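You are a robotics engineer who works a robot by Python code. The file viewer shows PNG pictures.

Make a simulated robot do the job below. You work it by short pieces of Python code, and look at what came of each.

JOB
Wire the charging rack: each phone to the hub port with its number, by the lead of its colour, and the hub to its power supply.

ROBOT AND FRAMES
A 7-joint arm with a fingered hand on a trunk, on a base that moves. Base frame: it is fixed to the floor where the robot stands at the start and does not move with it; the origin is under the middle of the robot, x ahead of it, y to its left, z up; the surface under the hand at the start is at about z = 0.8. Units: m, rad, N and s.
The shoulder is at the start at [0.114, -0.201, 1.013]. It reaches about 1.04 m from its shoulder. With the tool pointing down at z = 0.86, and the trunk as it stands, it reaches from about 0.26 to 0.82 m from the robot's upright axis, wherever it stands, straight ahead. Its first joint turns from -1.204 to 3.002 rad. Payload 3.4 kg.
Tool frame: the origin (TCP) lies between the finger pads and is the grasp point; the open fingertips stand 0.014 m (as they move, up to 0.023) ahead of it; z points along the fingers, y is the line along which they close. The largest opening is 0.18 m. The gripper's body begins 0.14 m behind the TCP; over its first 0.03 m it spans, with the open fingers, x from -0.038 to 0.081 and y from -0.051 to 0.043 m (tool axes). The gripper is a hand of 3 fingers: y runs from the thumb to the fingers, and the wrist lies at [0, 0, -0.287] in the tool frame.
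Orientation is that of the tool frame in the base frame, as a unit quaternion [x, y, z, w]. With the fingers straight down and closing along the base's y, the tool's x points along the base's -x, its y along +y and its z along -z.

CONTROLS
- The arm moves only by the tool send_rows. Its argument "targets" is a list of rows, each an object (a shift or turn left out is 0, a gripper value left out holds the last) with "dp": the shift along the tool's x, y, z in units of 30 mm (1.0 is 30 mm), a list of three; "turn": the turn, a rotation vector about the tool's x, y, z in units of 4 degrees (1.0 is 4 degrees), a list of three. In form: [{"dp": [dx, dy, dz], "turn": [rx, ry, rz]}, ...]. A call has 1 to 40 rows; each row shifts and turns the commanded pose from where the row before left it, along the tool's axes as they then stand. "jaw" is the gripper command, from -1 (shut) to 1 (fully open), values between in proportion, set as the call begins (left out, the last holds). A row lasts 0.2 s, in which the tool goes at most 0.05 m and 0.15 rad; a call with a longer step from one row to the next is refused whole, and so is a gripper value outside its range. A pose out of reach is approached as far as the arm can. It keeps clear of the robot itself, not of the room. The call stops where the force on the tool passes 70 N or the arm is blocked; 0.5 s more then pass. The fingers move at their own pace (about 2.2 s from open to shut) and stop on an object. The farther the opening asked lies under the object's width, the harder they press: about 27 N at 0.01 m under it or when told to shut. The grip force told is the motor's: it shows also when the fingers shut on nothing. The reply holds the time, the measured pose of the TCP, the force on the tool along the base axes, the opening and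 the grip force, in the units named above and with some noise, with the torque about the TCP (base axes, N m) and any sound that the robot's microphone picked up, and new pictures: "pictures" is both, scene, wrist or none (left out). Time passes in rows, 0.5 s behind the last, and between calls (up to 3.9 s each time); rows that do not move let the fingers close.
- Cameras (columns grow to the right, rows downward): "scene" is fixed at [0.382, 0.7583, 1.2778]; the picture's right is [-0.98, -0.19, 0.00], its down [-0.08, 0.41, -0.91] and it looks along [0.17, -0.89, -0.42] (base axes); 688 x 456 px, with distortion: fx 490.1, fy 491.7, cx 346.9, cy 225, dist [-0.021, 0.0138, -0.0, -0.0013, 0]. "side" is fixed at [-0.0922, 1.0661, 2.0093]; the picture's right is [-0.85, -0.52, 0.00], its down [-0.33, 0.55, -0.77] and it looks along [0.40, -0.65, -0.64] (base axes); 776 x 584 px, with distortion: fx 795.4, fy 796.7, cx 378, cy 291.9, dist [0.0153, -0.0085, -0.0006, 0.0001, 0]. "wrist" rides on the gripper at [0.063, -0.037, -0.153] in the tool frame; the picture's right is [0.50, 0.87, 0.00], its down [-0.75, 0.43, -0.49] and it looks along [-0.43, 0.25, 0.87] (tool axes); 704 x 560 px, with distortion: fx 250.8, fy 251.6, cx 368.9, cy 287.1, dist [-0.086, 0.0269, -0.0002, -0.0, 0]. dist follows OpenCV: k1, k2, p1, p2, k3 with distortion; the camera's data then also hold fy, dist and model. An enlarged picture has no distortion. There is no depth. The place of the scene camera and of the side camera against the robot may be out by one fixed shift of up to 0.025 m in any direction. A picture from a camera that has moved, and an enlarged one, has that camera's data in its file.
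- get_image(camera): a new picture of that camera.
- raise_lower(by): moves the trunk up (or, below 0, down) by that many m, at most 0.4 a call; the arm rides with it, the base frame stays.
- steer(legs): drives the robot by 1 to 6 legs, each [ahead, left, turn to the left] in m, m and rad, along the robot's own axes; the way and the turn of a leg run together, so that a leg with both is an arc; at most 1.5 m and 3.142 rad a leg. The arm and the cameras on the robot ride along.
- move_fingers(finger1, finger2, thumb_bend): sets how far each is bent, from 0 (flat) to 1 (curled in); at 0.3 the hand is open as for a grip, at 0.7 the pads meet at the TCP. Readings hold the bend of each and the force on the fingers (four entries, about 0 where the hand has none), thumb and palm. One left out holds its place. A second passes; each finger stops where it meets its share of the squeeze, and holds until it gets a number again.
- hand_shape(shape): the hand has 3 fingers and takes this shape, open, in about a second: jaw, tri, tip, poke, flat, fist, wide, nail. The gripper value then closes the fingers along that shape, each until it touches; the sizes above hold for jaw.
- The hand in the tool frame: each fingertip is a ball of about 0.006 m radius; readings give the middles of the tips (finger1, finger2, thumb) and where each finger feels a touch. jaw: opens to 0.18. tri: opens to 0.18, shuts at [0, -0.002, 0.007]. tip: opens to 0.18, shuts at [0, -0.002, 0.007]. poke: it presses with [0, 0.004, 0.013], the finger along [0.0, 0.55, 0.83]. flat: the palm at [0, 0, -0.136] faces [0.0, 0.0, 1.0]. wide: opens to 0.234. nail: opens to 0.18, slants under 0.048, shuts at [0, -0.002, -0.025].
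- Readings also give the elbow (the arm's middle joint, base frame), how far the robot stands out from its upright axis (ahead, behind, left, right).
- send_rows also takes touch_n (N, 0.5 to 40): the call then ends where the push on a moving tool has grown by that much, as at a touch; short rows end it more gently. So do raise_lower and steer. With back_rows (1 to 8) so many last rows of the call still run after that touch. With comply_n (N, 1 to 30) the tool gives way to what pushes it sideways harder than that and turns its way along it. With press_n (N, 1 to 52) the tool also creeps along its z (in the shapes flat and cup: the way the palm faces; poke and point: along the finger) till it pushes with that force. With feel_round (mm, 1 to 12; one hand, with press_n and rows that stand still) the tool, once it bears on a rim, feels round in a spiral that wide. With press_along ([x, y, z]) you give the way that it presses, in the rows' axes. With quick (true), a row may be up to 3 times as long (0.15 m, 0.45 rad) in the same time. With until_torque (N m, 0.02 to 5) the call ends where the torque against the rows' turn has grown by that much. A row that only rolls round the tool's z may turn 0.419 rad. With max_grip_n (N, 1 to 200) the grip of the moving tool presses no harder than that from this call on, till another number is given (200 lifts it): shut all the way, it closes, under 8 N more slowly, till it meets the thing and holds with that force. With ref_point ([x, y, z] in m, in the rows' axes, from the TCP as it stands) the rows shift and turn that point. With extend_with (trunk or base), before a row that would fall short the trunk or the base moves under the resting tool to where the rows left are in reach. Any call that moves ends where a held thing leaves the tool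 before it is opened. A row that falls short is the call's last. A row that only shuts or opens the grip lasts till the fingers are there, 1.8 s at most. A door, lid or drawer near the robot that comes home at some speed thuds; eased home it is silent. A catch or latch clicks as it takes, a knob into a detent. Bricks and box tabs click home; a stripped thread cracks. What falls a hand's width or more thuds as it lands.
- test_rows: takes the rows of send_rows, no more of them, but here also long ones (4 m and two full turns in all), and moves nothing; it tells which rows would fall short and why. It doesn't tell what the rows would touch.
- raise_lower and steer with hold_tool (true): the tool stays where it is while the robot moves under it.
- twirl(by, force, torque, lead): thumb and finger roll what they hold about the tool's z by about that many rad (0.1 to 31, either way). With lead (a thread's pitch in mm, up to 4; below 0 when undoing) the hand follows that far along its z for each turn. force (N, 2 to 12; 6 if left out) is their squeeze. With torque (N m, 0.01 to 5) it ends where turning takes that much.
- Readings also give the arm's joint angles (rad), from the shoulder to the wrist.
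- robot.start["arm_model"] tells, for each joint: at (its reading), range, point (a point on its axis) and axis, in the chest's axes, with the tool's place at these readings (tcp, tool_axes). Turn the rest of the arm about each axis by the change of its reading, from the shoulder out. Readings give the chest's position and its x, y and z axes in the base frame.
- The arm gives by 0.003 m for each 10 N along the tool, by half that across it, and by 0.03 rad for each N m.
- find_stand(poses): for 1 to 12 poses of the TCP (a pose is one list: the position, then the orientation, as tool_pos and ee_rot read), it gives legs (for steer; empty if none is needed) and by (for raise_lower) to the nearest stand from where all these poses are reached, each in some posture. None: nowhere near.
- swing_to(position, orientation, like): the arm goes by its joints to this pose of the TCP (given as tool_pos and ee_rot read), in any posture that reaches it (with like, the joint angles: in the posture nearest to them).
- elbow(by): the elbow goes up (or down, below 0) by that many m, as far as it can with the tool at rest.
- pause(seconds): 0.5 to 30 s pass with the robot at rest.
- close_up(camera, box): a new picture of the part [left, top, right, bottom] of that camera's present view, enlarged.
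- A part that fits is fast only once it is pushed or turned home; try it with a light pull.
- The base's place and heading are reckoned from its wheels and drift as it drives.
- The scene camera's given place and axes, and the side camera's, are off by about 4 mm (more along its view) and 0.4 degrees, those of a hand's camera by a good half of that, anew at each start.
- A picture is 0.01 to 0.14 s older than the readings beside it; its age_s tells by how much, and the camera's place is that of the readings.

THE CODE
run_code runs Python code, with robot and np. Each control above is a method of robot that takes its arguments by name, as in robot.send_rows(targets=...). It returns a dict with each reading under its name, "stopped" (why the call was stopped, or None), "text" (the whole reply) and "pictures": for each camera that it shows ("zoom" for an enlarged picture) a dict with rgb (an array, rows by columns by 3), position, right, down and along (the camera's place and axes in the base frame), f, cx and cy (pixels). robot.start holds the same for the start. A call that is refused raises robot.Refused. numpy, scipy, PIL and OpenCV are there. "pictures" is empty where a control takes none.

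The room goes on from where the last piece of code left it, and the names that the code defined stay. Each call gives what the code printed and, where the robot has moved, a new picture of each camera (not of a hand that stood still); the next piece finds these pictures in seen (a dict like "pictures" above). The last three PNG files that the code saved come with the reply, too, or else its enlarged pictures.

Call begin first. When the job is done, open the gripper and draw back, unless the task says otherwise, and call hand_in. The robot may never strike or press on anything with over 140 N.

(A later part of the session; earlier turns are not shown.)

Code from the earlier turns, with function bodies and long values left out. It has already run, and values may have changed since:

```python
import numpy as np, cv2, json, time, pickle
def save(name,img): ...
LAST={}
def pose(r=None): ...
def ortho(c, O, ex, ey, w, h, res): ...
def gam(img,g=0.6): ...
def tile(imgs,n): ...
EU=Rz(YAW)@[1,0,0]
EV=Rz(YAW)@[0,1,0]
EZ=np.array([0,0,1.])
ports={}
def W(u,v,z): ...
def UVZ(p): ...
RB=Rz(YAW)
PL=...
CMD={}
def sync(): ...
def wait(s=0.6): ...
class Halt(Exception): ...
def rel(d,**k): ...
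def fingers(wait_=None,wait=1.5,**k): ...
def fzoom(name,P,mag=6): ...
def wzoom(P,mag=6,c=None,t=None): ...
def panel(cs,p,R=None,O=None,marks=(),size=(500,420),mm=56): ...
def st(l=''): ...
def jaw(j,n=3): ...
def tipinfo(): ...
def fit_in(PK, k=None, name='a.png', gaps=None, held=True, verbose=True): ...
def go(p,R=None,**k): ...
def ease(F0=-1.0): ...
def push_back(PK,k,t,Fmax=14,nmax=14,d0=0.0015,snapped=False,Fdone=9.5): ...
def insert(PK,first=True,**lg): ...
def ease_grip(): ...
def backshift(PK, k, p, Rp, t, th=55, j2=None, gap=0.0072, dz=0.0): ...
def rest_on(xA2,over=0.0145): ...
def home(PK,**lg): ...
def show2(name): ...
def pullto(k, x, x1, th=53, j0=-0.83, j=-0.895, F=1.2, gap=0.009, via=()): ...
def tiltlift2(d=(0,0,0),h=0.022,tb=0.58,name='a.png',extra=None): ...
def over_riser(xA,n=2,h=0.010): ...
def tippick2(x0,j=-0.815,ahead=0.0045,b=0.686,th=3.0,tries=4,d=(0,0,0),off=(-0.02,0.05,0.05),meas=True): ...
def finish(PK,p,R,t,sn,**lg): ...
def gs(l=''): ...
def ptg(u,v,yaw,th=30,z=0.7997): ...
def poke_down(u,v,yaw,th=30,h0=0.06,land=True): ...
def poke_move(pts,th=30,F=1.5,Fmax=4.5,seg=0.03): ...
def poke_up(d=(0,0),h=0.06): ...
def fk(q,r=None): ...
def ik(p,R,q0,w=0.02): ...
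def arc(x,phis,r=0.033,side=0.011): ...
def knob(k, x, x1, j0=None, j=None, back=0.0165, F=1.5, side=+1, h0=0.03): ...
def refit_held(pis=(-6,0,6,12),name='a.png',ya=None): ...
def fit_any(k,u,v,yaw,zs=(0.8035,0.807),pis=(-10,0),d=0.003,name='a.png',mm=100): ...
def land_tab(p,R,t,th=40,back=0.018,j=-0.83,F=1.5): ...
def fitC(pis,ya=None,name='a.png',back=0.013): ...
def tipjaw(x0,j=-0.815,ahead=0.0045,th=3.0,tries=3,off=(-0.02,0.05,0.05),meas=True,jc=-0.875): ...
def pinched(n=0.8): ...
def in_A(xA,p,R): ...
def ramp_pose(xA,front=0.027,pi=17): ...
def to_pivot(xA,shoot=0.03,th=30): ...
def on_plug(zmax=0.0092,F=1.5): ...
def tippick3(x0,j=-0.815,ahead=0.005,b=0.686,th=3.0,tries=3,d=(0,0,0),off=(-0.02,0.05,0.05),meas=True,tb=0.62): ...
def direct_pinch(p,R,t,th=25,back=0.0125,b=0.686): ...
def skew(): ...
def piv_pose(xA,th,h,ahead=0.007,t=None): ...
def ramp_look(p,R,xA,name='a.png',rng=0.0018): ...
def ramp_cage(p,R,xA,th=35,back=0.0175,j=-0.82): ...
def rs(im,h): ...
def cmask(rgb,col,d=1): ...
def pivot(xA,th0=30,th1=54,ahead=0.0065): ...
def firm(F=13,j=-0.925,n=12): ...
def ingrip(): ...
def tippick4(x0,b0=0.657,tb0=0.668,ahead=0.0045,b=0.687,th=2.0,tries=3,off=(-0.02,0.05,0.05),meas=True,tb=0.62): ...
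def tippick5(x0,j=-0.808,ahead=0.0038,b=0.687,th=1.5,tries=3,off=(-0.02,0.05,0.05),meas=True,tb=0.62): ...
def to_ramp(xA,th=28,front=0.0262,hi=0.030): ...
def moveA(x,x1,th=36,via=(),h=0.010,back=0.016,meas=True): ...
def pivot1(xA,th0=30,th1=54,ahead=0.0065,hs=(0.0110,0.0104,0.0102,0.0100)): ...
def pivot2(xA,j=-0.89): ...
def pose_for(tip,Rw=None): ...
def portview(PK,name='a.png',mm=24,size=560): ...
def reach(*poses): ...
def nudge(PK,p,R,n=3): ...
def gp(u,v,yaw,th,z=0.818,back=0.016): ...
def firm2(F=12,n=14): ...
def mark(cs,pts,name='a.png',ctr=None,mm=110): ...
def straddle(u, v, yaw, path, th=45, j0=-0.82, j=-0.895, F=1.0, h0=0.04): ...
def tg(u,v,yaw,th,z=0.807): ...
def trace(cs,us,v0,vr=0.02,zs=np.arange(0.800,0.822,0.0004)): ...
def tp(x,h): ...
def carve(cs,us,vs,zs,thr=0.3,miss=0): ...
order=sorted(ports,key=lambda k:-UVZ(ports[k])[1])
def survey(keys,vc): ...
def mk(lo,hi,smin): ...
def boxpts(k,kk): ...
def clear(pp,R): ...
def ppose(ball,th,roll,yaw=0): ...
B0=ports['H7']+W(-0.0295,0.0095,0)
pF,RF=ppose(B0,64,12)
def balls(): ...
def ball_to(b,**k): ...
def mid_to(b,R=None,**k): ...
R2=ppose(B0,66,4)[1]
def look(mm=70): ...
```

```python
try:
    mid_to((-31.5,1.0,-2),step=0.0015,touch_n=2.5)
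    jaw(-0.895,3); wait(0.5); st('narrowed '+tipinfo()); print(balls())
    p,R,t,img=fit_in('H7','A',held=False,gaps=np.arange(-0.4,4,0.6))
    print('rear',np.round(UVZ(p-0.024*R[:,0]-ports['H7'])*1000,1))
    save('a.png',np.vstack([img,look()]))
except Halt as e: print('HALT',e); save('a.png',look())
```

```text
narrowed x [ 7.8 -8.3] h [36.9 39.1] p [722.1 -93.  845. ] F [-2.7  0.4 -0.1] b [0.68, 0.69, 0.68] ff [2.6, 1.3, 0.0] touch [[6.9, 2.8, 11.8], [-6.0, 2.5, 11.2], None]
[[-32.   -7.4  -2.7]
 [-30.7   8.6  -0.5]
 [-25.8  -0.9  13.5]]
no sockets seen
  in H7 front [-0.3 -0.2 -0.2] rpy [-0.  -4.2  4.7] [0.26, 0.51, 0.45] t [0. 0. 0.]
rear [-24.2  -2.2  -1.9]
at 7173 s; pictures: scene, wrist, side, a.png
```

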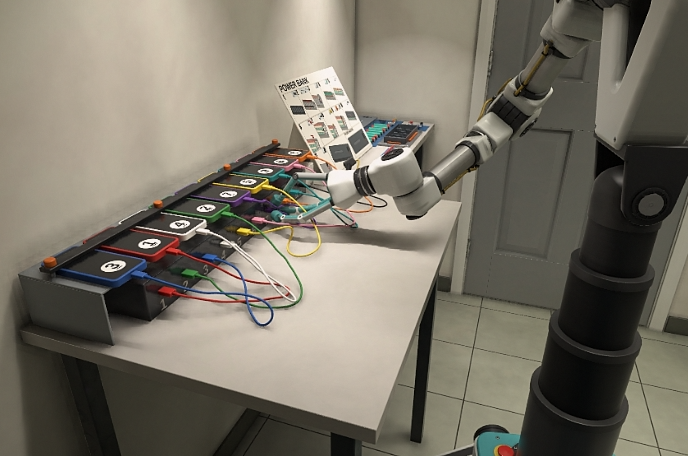

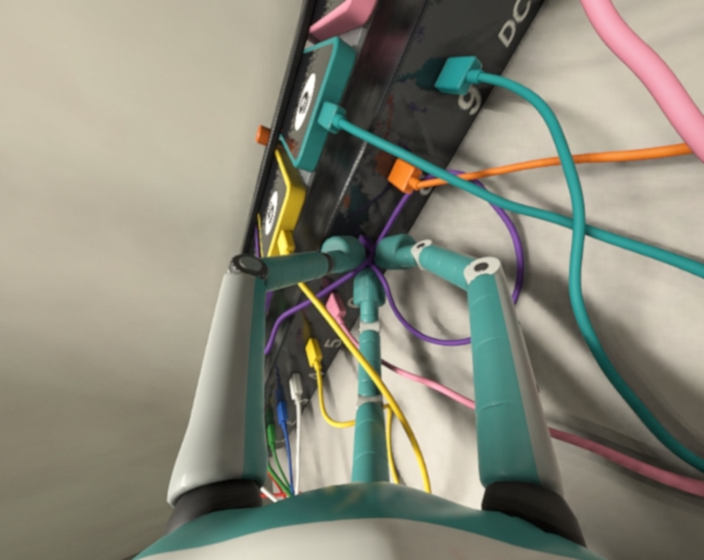

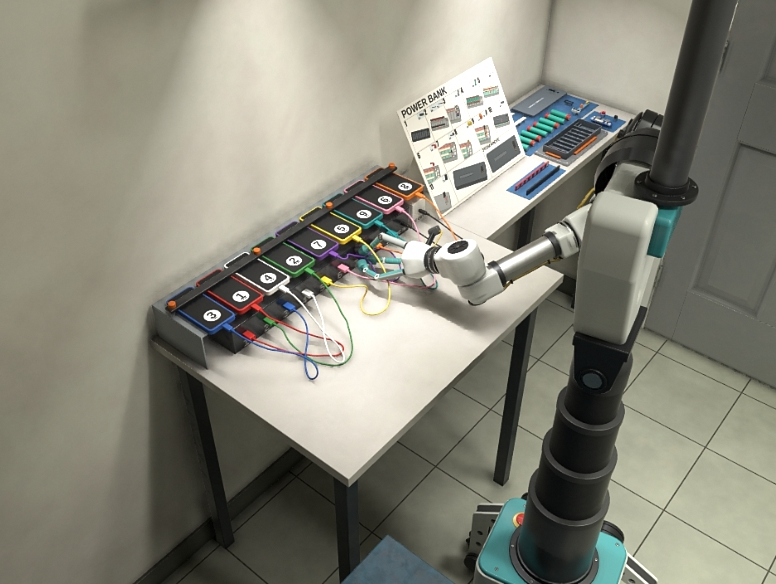

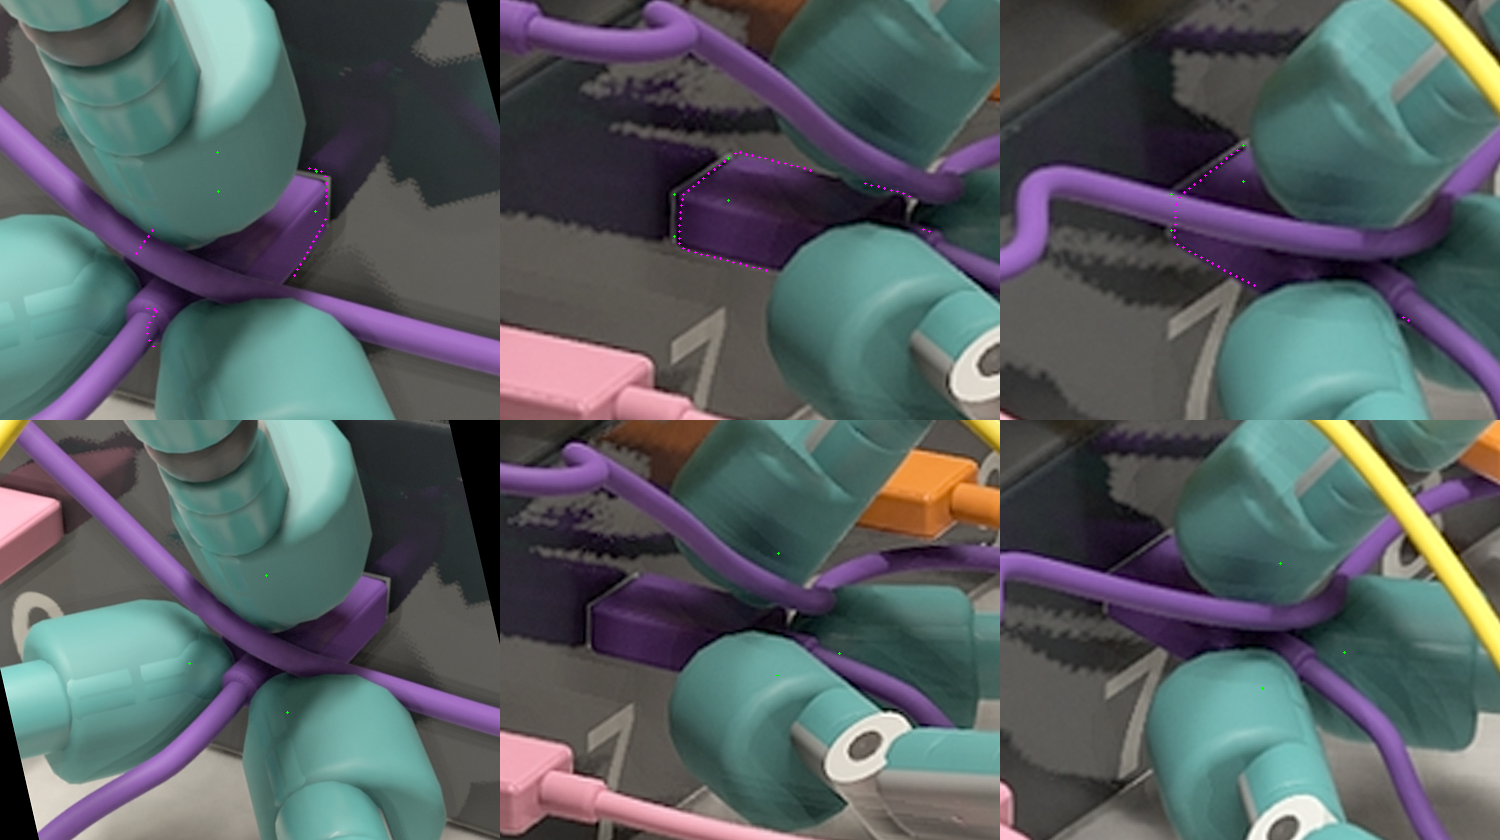

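```python
try:
    rel(W(0,0.0005,0.0012),lrn=False)
    push_back('H7','A',-0.001*EV,Fmax=11,d0=0.0012)
    p,R,t,img=fit_in('H7','A',held=False,gaps=np.arange(-0.4,4,0.6)); print(balls())
    save('a.png',np.vstack([img,look()]))
except Halt as e: print('HALT',e); save('a.png',look())
```

```text
push (u,v,z,F,x) [(-32.1, -0.1, -1.4, -4.2, 8.3), (-31.1, -1.7, -2.3, -6.7, 8.3), (-31.0, -1.7, -2.3, -7.0, 8.3), (-30.6, 0.5, -2.4, -7.7, 8.9), (-30.7, -0.8, -1.0, -9.4, 9.9), (-31.4, -0.6, -1.0, -11.8, 10.1)] 
  end p [723.2 -93.3 846.6] F [-11.8  -1.7  -1.3] b [0.68, 0.68, 0.68] ff [13.1, 0.3, 0.0] touch [[9.3, 3.8, 12.4], None, None]
no sockets seen
  in H7 front [ 1.05 -0.27 -0.25] rpy [1.  0.1 1.5] [0.33, 0.47, 0.47] t [0. 0. 0.]
[[-31.7  -9.6  -2.2]
 [-31.   10.4   0.2]
 [-24.6  -1.3  15.1]]
at 7181 s; pictures: scene, wrist, side, a.png
```

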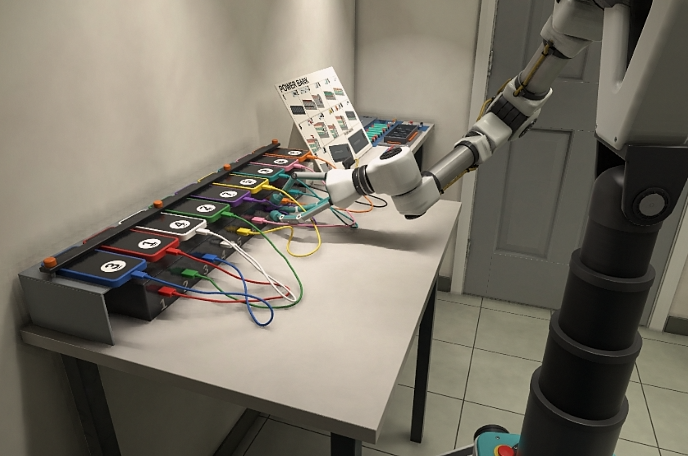

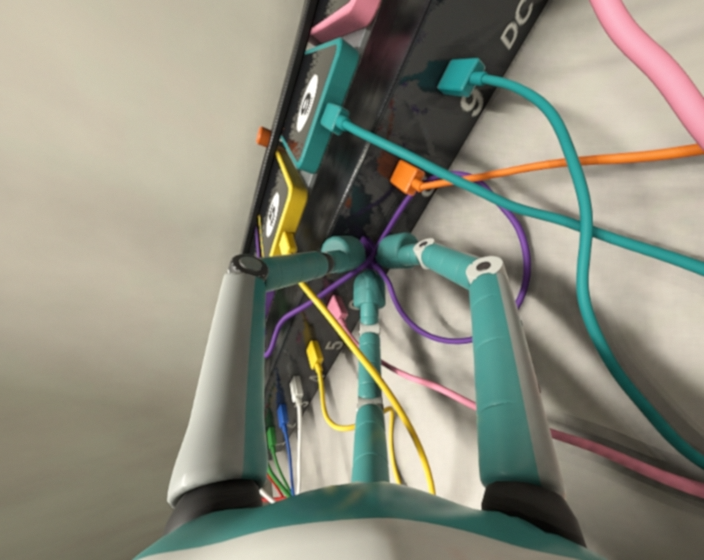

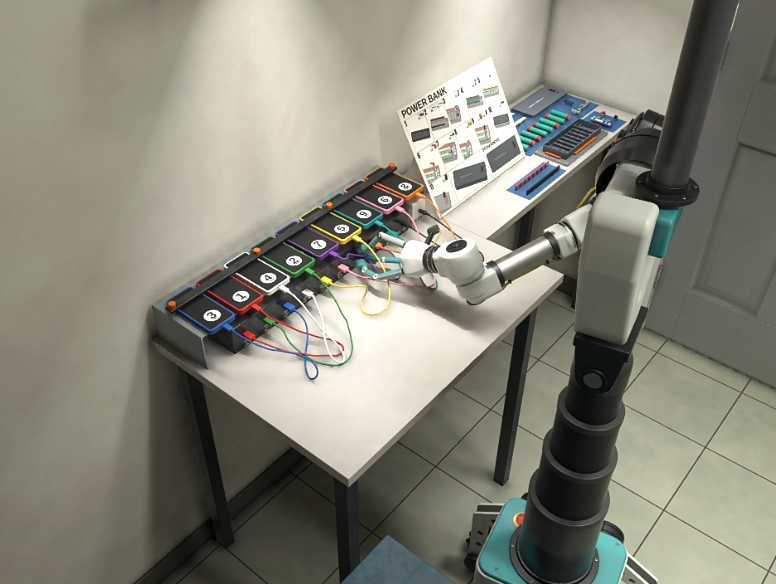

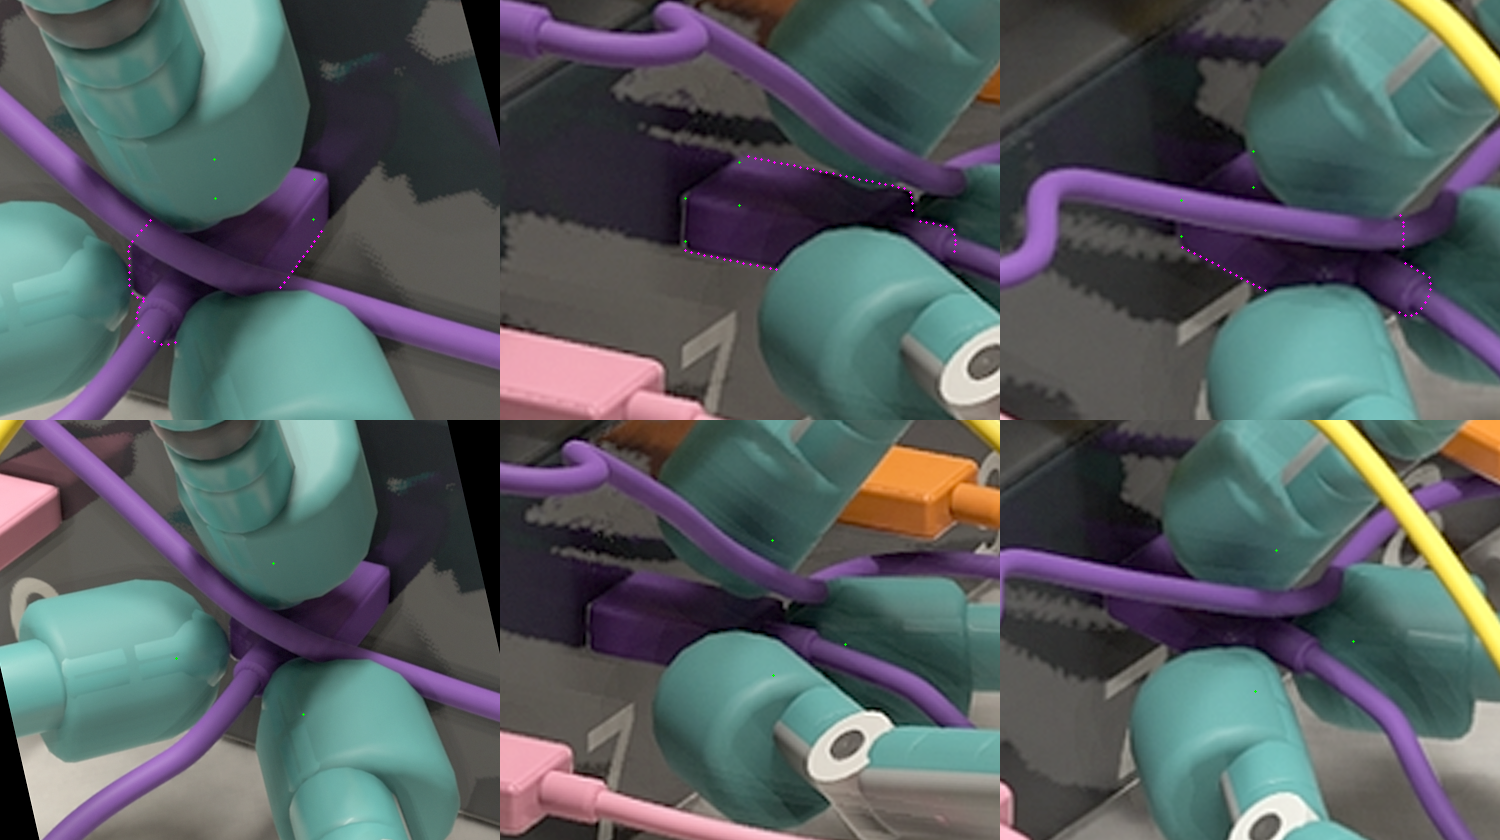

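```python
try:
    rel(-0.003*EU,step=0.0015,lrn=False,soft=True); rel(-0.003*EU,step=0.0015,lrn=False,soft=True); st('eased'); sync()
    fingers(finger1=0.655,finger2=0.655,thumb_bend=0.655,wait=0.5)
    rel(W(-0.02,0,-0.003),step=0.003,lrn=False,soft=True); rel(W(-0.015,0,0.003),step=0.003,lrn=False,soft=True); print(balls()); st('back')
    p,R,t,img=fit_in('H7','A',held=False,gaps=np.arange(-0.4,4,0.6))
    save('a.png',np.vstack([img,look(140)]))
except Halt as e: print('HALT',e); save('a.png',look())
```

```text
eased p [724.1 -92.8 848.5] F [-2.6 -0.9 -1.7] b [0.68, 0.68, 0.68] ff [2.9, 0.1, 0.0] touch [[9.1, 3.4, 13.4], None, None]
[[-66.7 -14.5  -2. ]
 [-66.2  18.5  -0.1]
 [-55.3   0.2  22.9]]
back p [689.3 -91.3 848.8] F [-0.1 -0.2  0.2] b [0.65, 0.65, 0.65] ff [0.0, 0.0, 0.0] touch []
no sockets seen
  in H7 front [0.45 0.18 0.13] rpy [ 1.1  2.2 -0. ] [0.4, 0.57, 0.6] t [0. 0. 0.]
at 7189 s; pictures: scene, wrist, side, a.png
```

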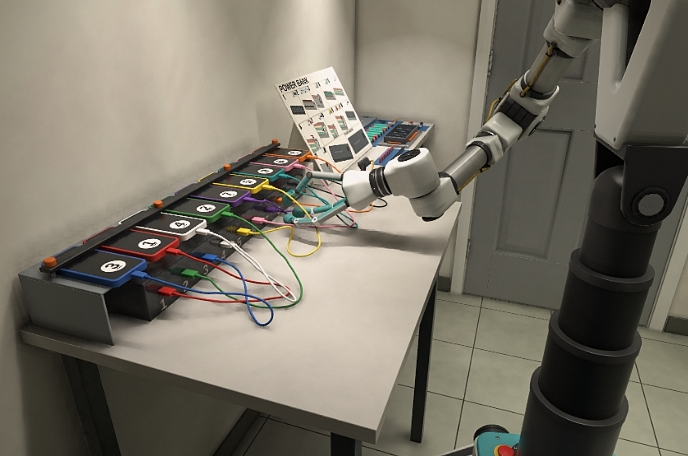

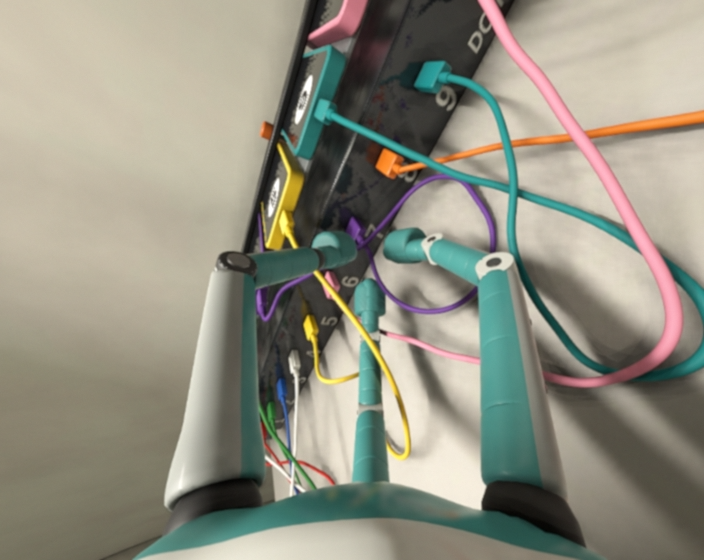

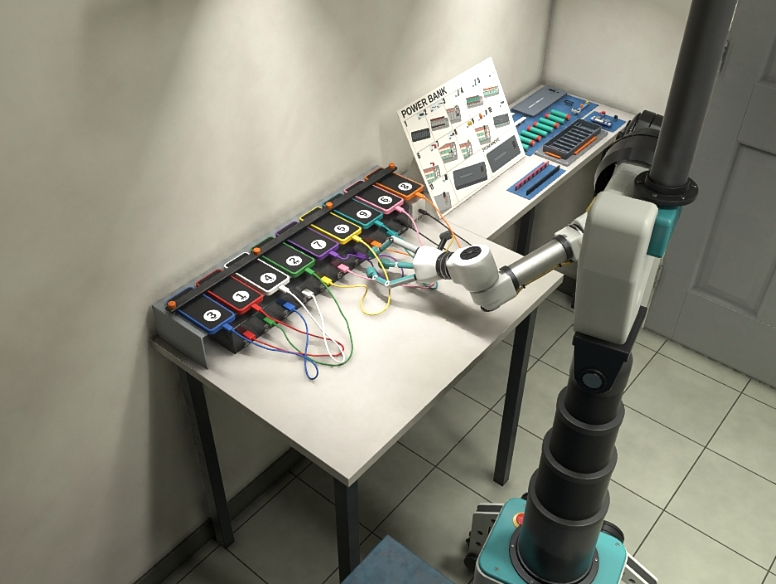

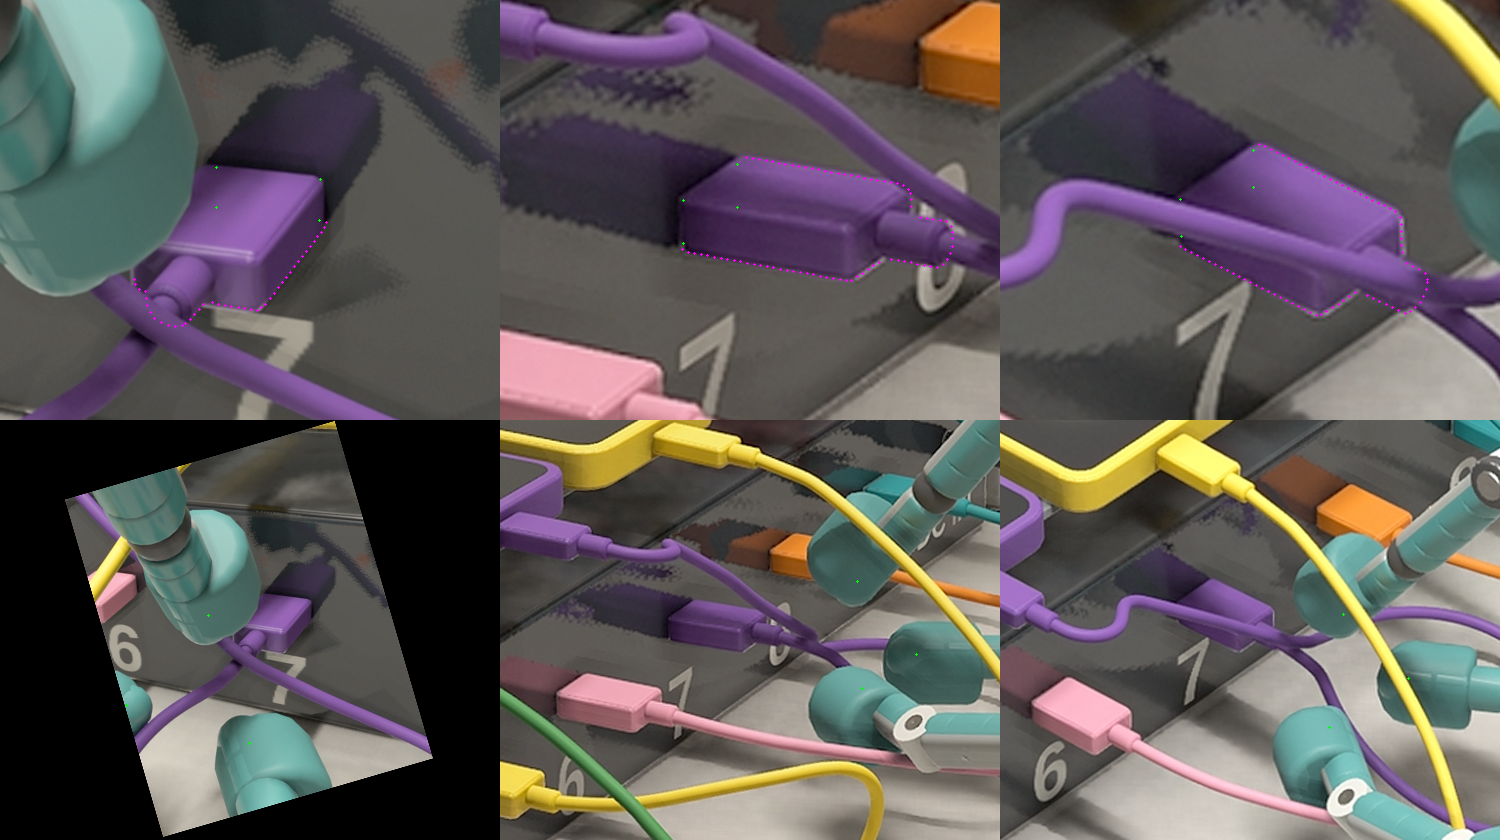

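```python
try:
    go(pF+W(-0.04,-0.003,0.014),RF,step=0.003,touch_n=3,w=0)
    fingers(finger2=0.57,wait=0.5)
    go(pF+W(-0.04,-0.004,0.045),RF,step=0.003,touch_n=3); st('half')
    P=W(0.69,-0.08,0.875); im1=panel([wzoom(P,3),fzoom('scene',P,5),fzoom('side',P,6)],P,mm=160)
    save('a.png',im1)
except Halt as e: print('HALT',e); save('a.png',look())
```

```text
half p [685.3 -98.3 890.9] F [0.3 0.2 0.3] b [0.65, 0.56, 0.65] ff [0.1, 0.0, 0.0] touch []
at 7196 s; pictures: scene, wrist, side, a.png
```

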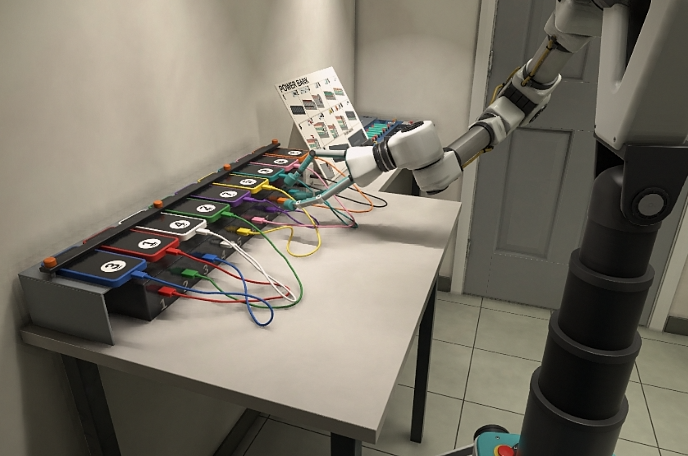

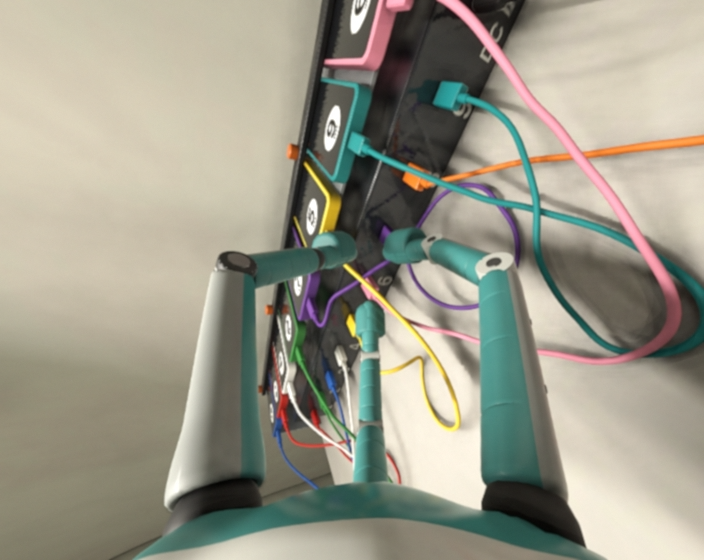

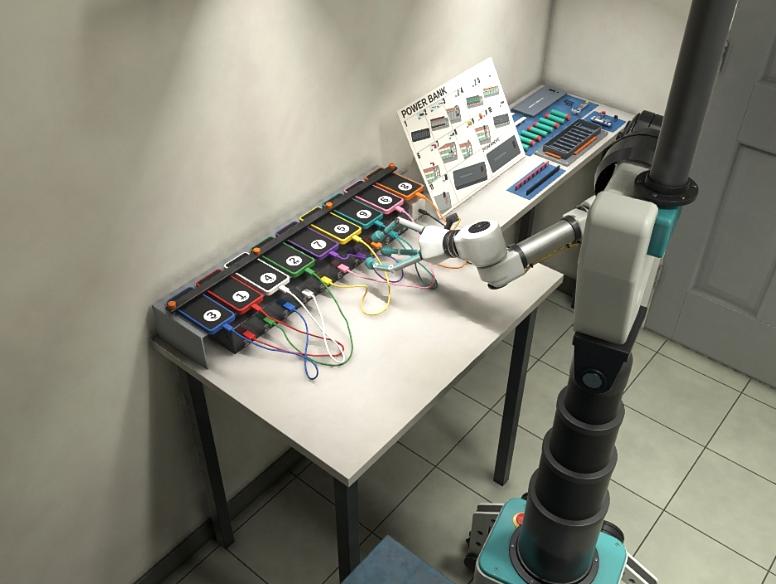

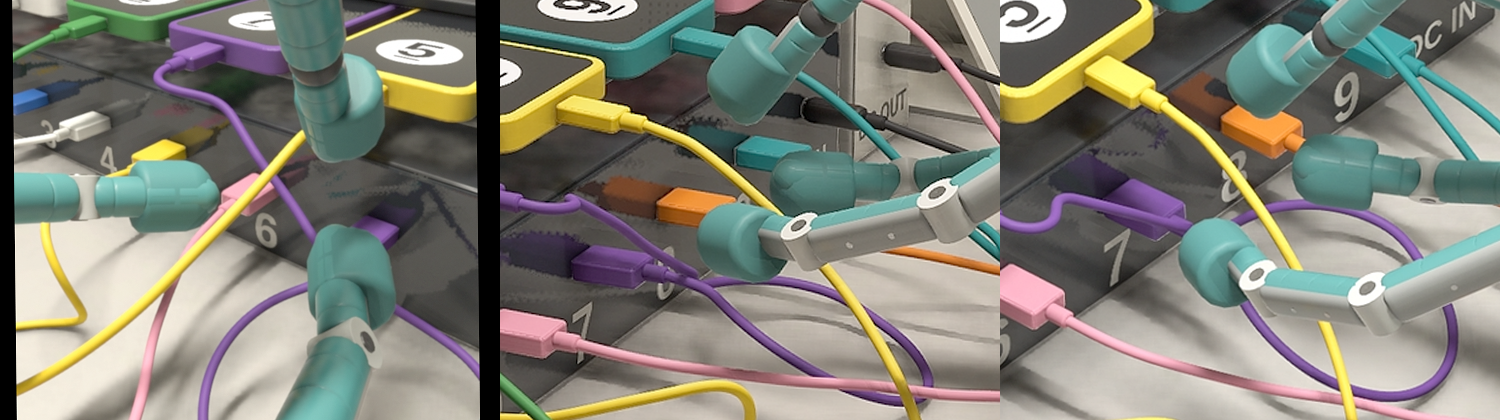

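```python
go(pF+W(-0.045,-0.004,0.11),RF,step=0.005,touch_n=3,w=0); jaw(-0.78); go(*tg(0.67,-0.06,0,25,0.975),w=0)
SUR={}
def survey2(keys,vc,uc=0.685):
    survey(keys,vc)
plan=[(['DCOUT'],-0.225),(['orange','DCIN','pink'],-0.255),(['H9','teal'],-0.19),(['H8'],-0.12),(['H7','yellow'],-0.135),(['H6','purple','H5'],0.0),(['green','H3'],0.085),(['H4','white'],0.135),(['H2','red'],0.215),(['H1','blue'],0.29)]
for g,vc in plan: survey(g,vc)
save('a.png',tile([SUR[k] for k in order],5))
```

```text
at 7227 s; pictures: scene, wrist, side, a.png
```

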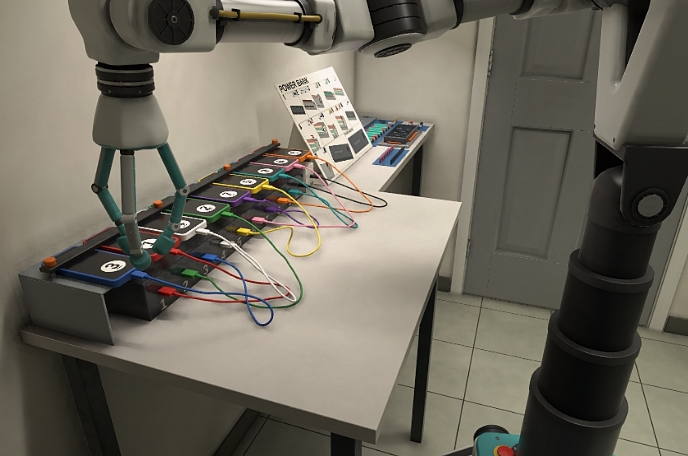

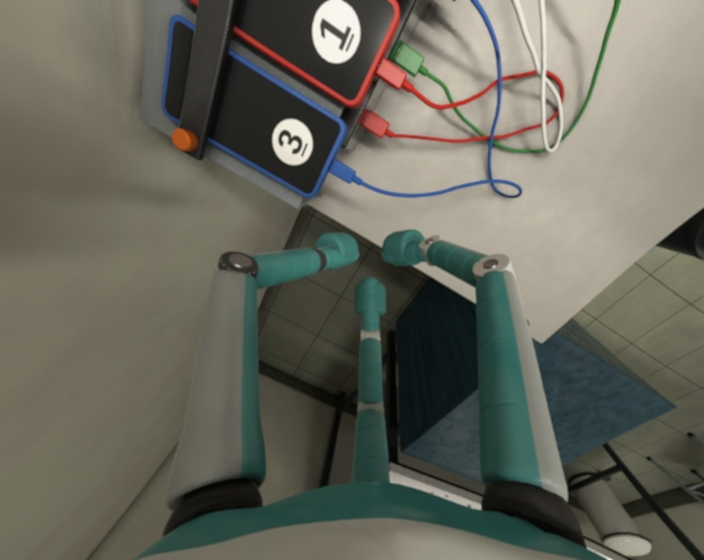

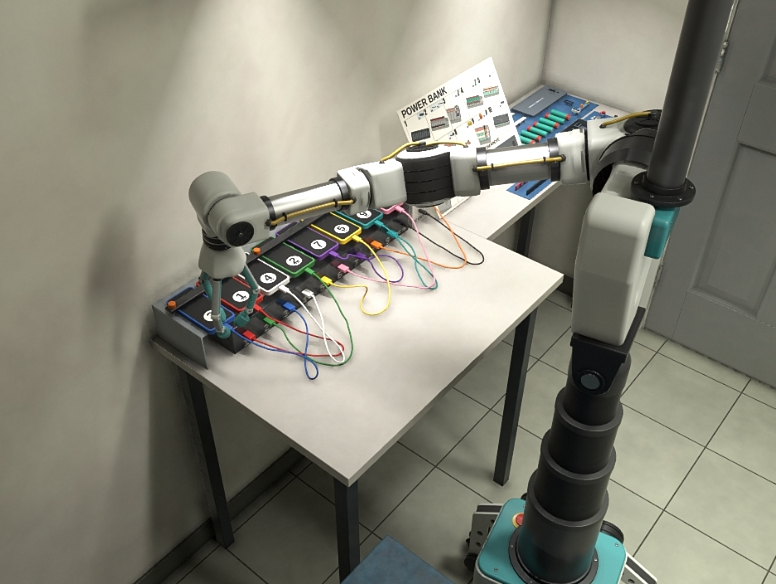

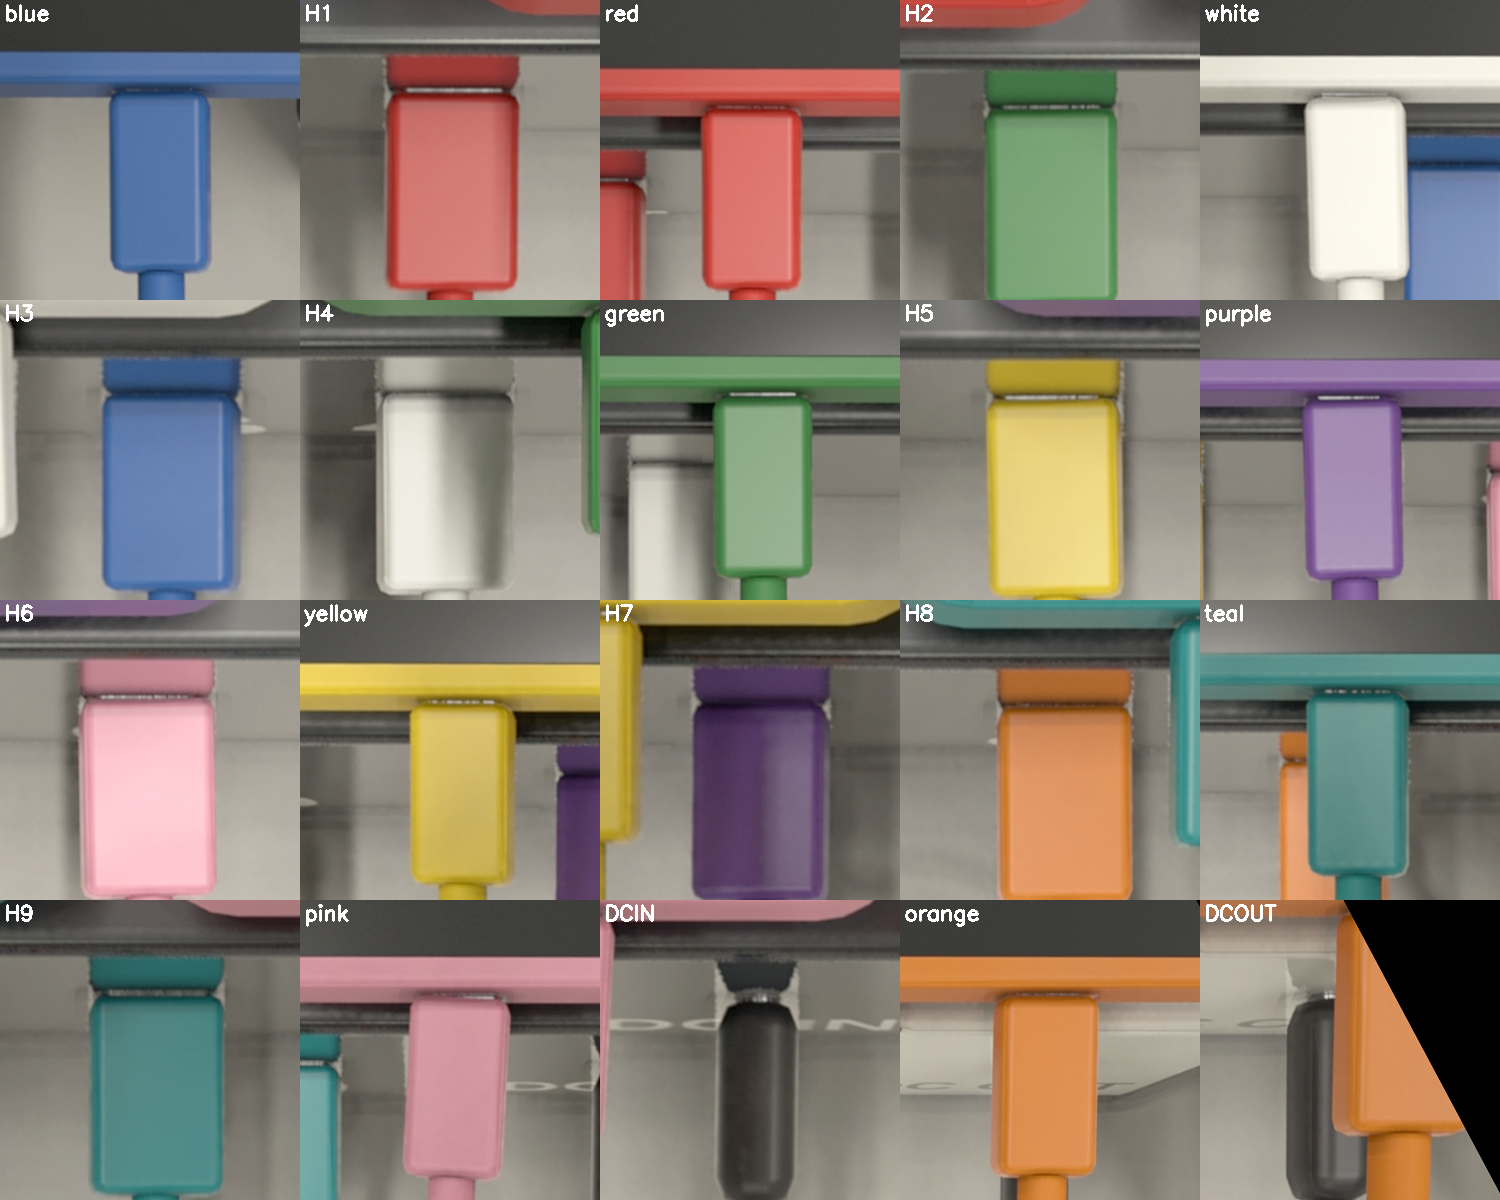

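```python
import os,glob
print([f for f in os.listdir('/workdir') if not f.endswith('.png') and not f.startswith('lib')][:30]); print(PL['D'])
go(*tg(0.67,0.0,0,10,0.975),w=0)
ims=[]
for (k,u,v,y,z) in (('DCIN',0.695,-0.21,0,0.945),('DCOUT',0.695,-0.205,-15,0.945)):
    go(*tg(u,v,y,3,z),w=0.8); P=ports[k]; zc=wzoom(P-0.005*EU,6); print(np.round(UVZ(zc['position']),3))
    ims.append(gam(ortho(zc,P-0.004*EU,-EV,EU,0.024,0.024,0.00005),0.6)[:480,:480])
z1=fzoom('scene',ports['DCIN']); z2=fzoom('side',ports['DCIN'])
row2=np.vstack([panel([fzoom('scene',ports[k]),fzoom('side',ports[k])],ports[k],size=(480,300),mm=36) for k in ('DCIN','DCOUT')])
save('a.png',np.vstack([np.hstack(ims),row2]))
```

```text
['pics', 'runs']
{'L': 23.6, 'Wd': 8.9, 'T': 8.9, 'sl': 9.6, 'sw': 5.5, 'st': 5.5, 'rr': 2.8, 'rl': 7.9, 'er': 2.0, 'cl': 2.0, 'cw': 1.0, 'ct': 0.6}
[ 0.731 -0.272  1.109]
[ 0.713 -0.274  1.108]
at 7240 s; pictures: scene, wrist, side, a.png
```

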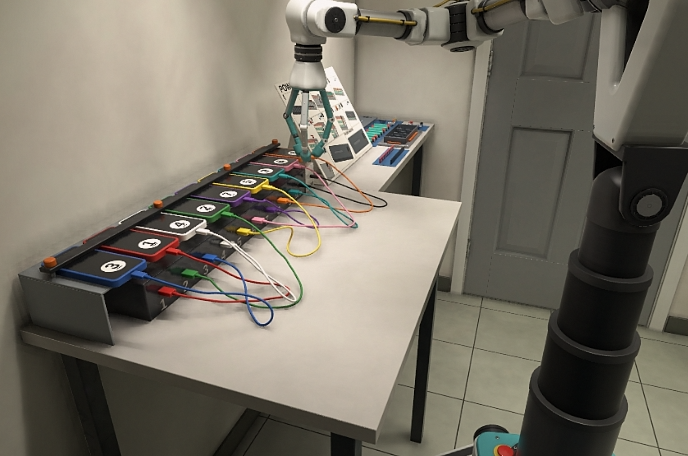

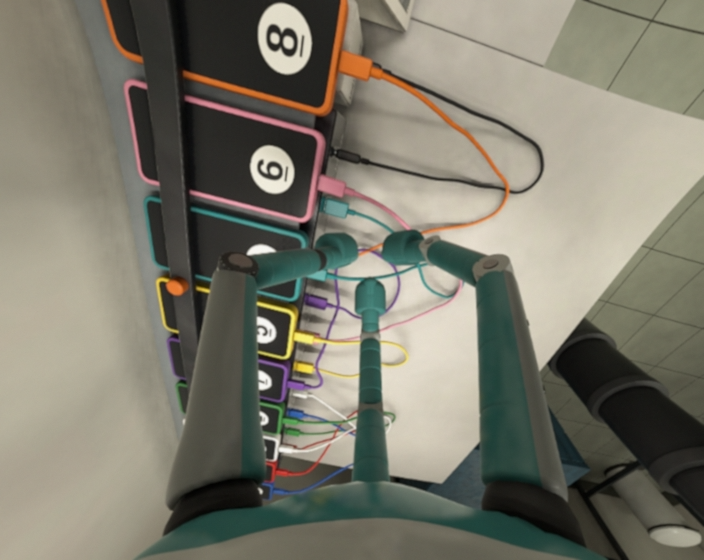

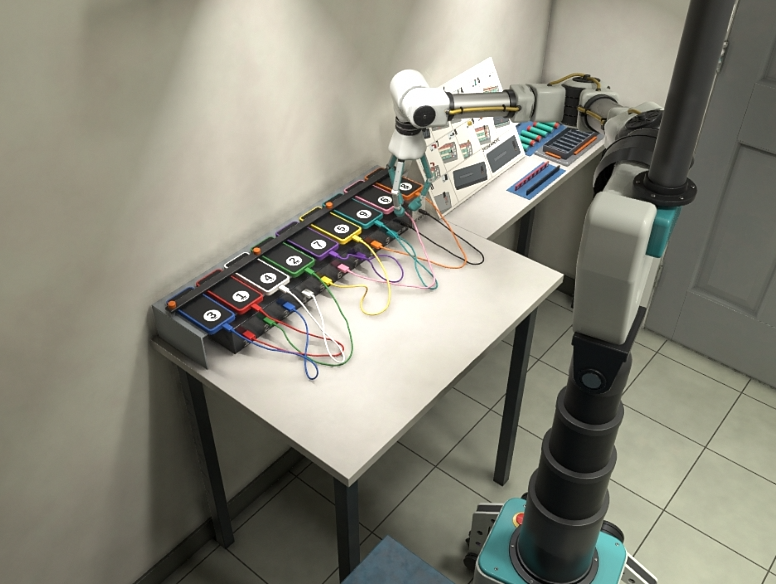

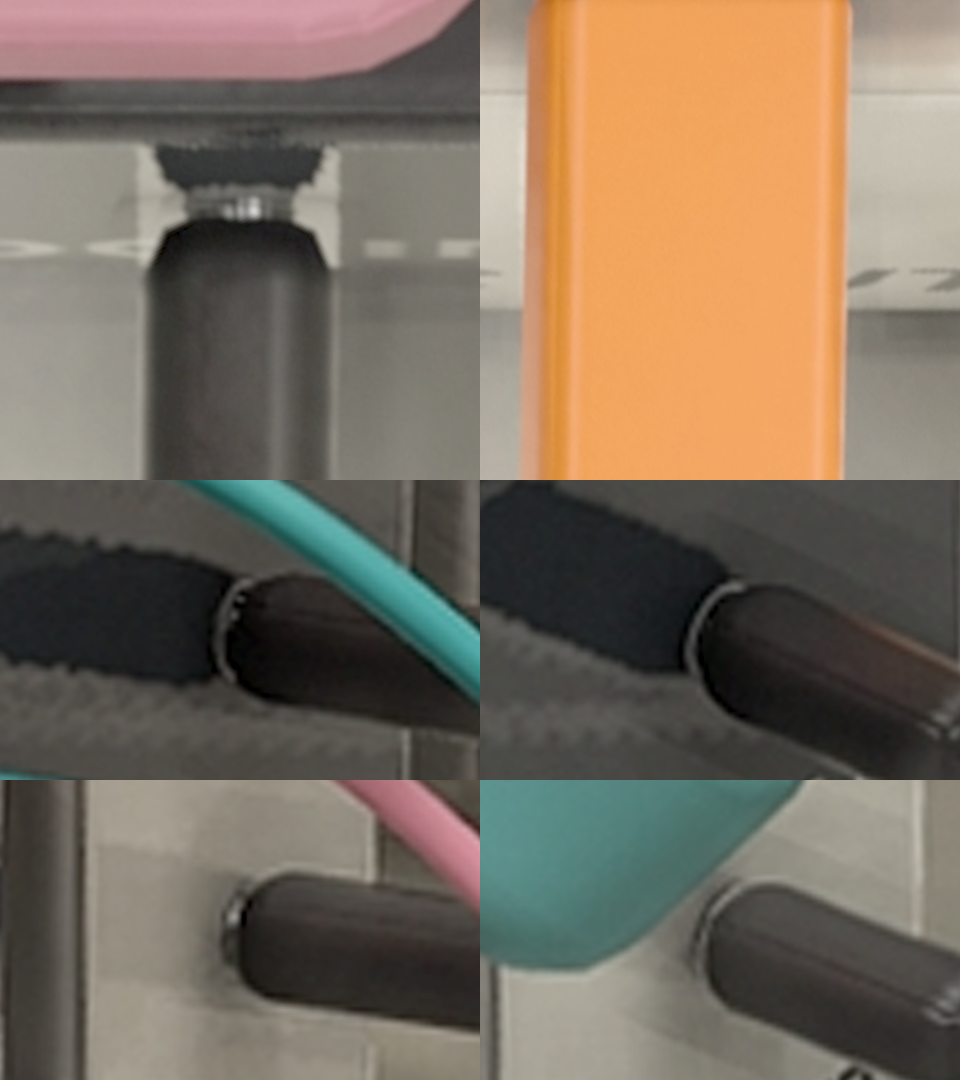

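```python
r=sorted(os.listdir('/workdir/runs')); print(len(r),r[:6],r[-3:]); p_=sorted(os.listdir('/workdir/pics')); print(len(p_),p_[:4])
import re
for f in sorted(glob.glob('/workdir/lib*.py'),key=lambda s:int(re.findall(r'\d+',s)[0])):
    for l in open(f):
        if 'DCIN' in l or 'DCOUT' in l: print(os.path.basename(f),l.strip()[:200])
save('a.png',row2)
```

```text
1 ['start0'] ['start0']
0 []
lib4.py if k=='DCIN': T=((r>0.003)&(r<0.0038))*1.0
at 7240 s; pictures: a.png
```

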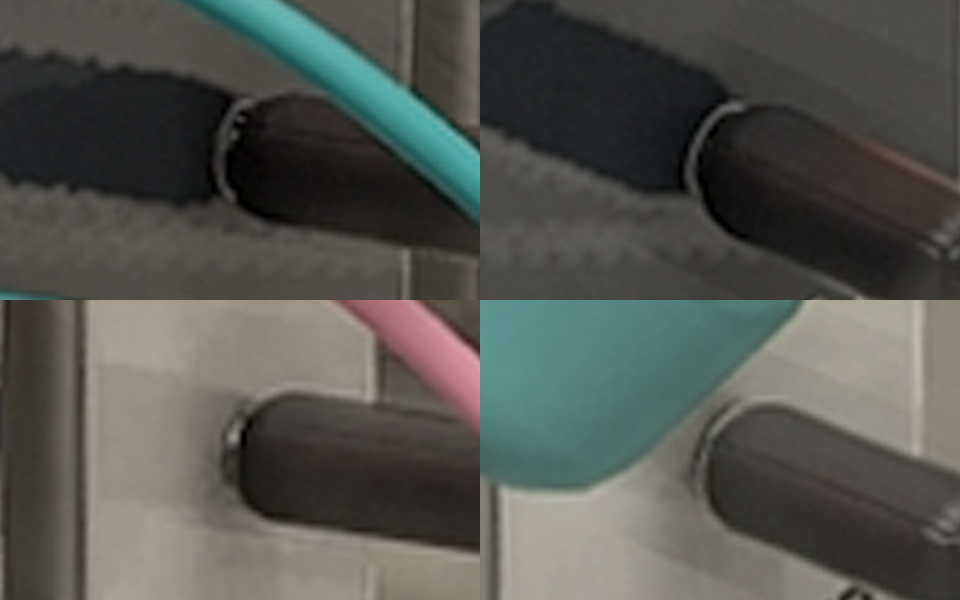

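```python
P=W(0.68,-0.29,0.85); cw=[]
for pos,y,th in (((0.68,-0.19,0.955),-15,5),((0.62,-0.20,0.955),0,8),((0.65,-0.13,0.96),0,8)):
    r=reach(tg(pos[0],pos[1],y,th,pos[2]))
    if not r.startswith('every'): print(r[:100]); continue
    go(*tg(pos[0],pos[1],y,th,pos[2]),w=0.8); cw.append(wzoom(P,2.0))
go(*tg(0.66,-0.03,0,15,1.0),w=0.8)
cs=cw+[fzoom('scene',P,5),fzoom('side',P,5)]
top=np.full((620,640,3),255,np.uint8); sid=np.full((620,660,3),255,np.uint8); CAB={}
def blk(c):
    a=c['rgb'].astype(np.float32); m=(a.max(2)<62).astype(np.uint8); return cv2.distanceTransform(m,cv2.DIST_L2,5)-cv2.distanceTransform(1-m,cv2.DIST_L2,5)
for nm,f,col in (('orange',mk(7,19,130),(240,120,20)),('teal',mk(78,98,90),(20,150,150)),('pink',mk(165,179,60),(240,120,160)),('black',blk,(0,0,0))):
    greenness=f; X,n=carve(cs,np.arange(0.55,0.745,0.002),np.arange(-0.39,-0.18,0.002),np.arange(0.801,0.905,0.002),1.2,0); CAB[nm]=X
    for x in X:
        cv2.circle(top,(int((-0.18-x[1])*3000),int((0.75-x[0])*3000)),2,col,-1); cv2.circle(sid,(int((0.76-x[0])*3000),int((0.94-x[2])*3000)),2,col,-1)
for u in np.arange(0.56,0.751,0.02): cv2.putText(top,'%.0f'%(u*1000),(2,int((0.75-u)*3000)+4),0,0.4,(0,0,0),1); cv2.putText(sid,'%.0f'%(u*1000),(int((0.76-u)*3000)-8,450),0,0.4,(0,0,0),1)
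for v in np.arange(-0.38,-0.18,0.02): cv2.putText(top,'%.0f'%(v*1000),(int((-0.18-v)*3000)-12,615),0,0.4,(0,0,0),1)
for z in np.arange(0.80,0.92,0.02): cv2.putText(sid,'%.0f'%(z*1000),(630,int((0.94-z)*3000)+4),0,0.4,(0,0,0),1)
save('t.png',np.hstack([top,sid])); save('a.png',panel([cs[1],cs[-2],cs[-1]],P,mm=260)); print({k:np.round(UVZ(ports[k]),4) for k in ('DCIN','DCOUT')})
```

```text
{'DCIN': array([ 0.7581, -0.2648,  0.8393]), 'DCOUT': array([ 0.7579, -0.3378,  0.8393])}
at 7249 s; pictures: scene, wrist, side, t.png, a.png
```

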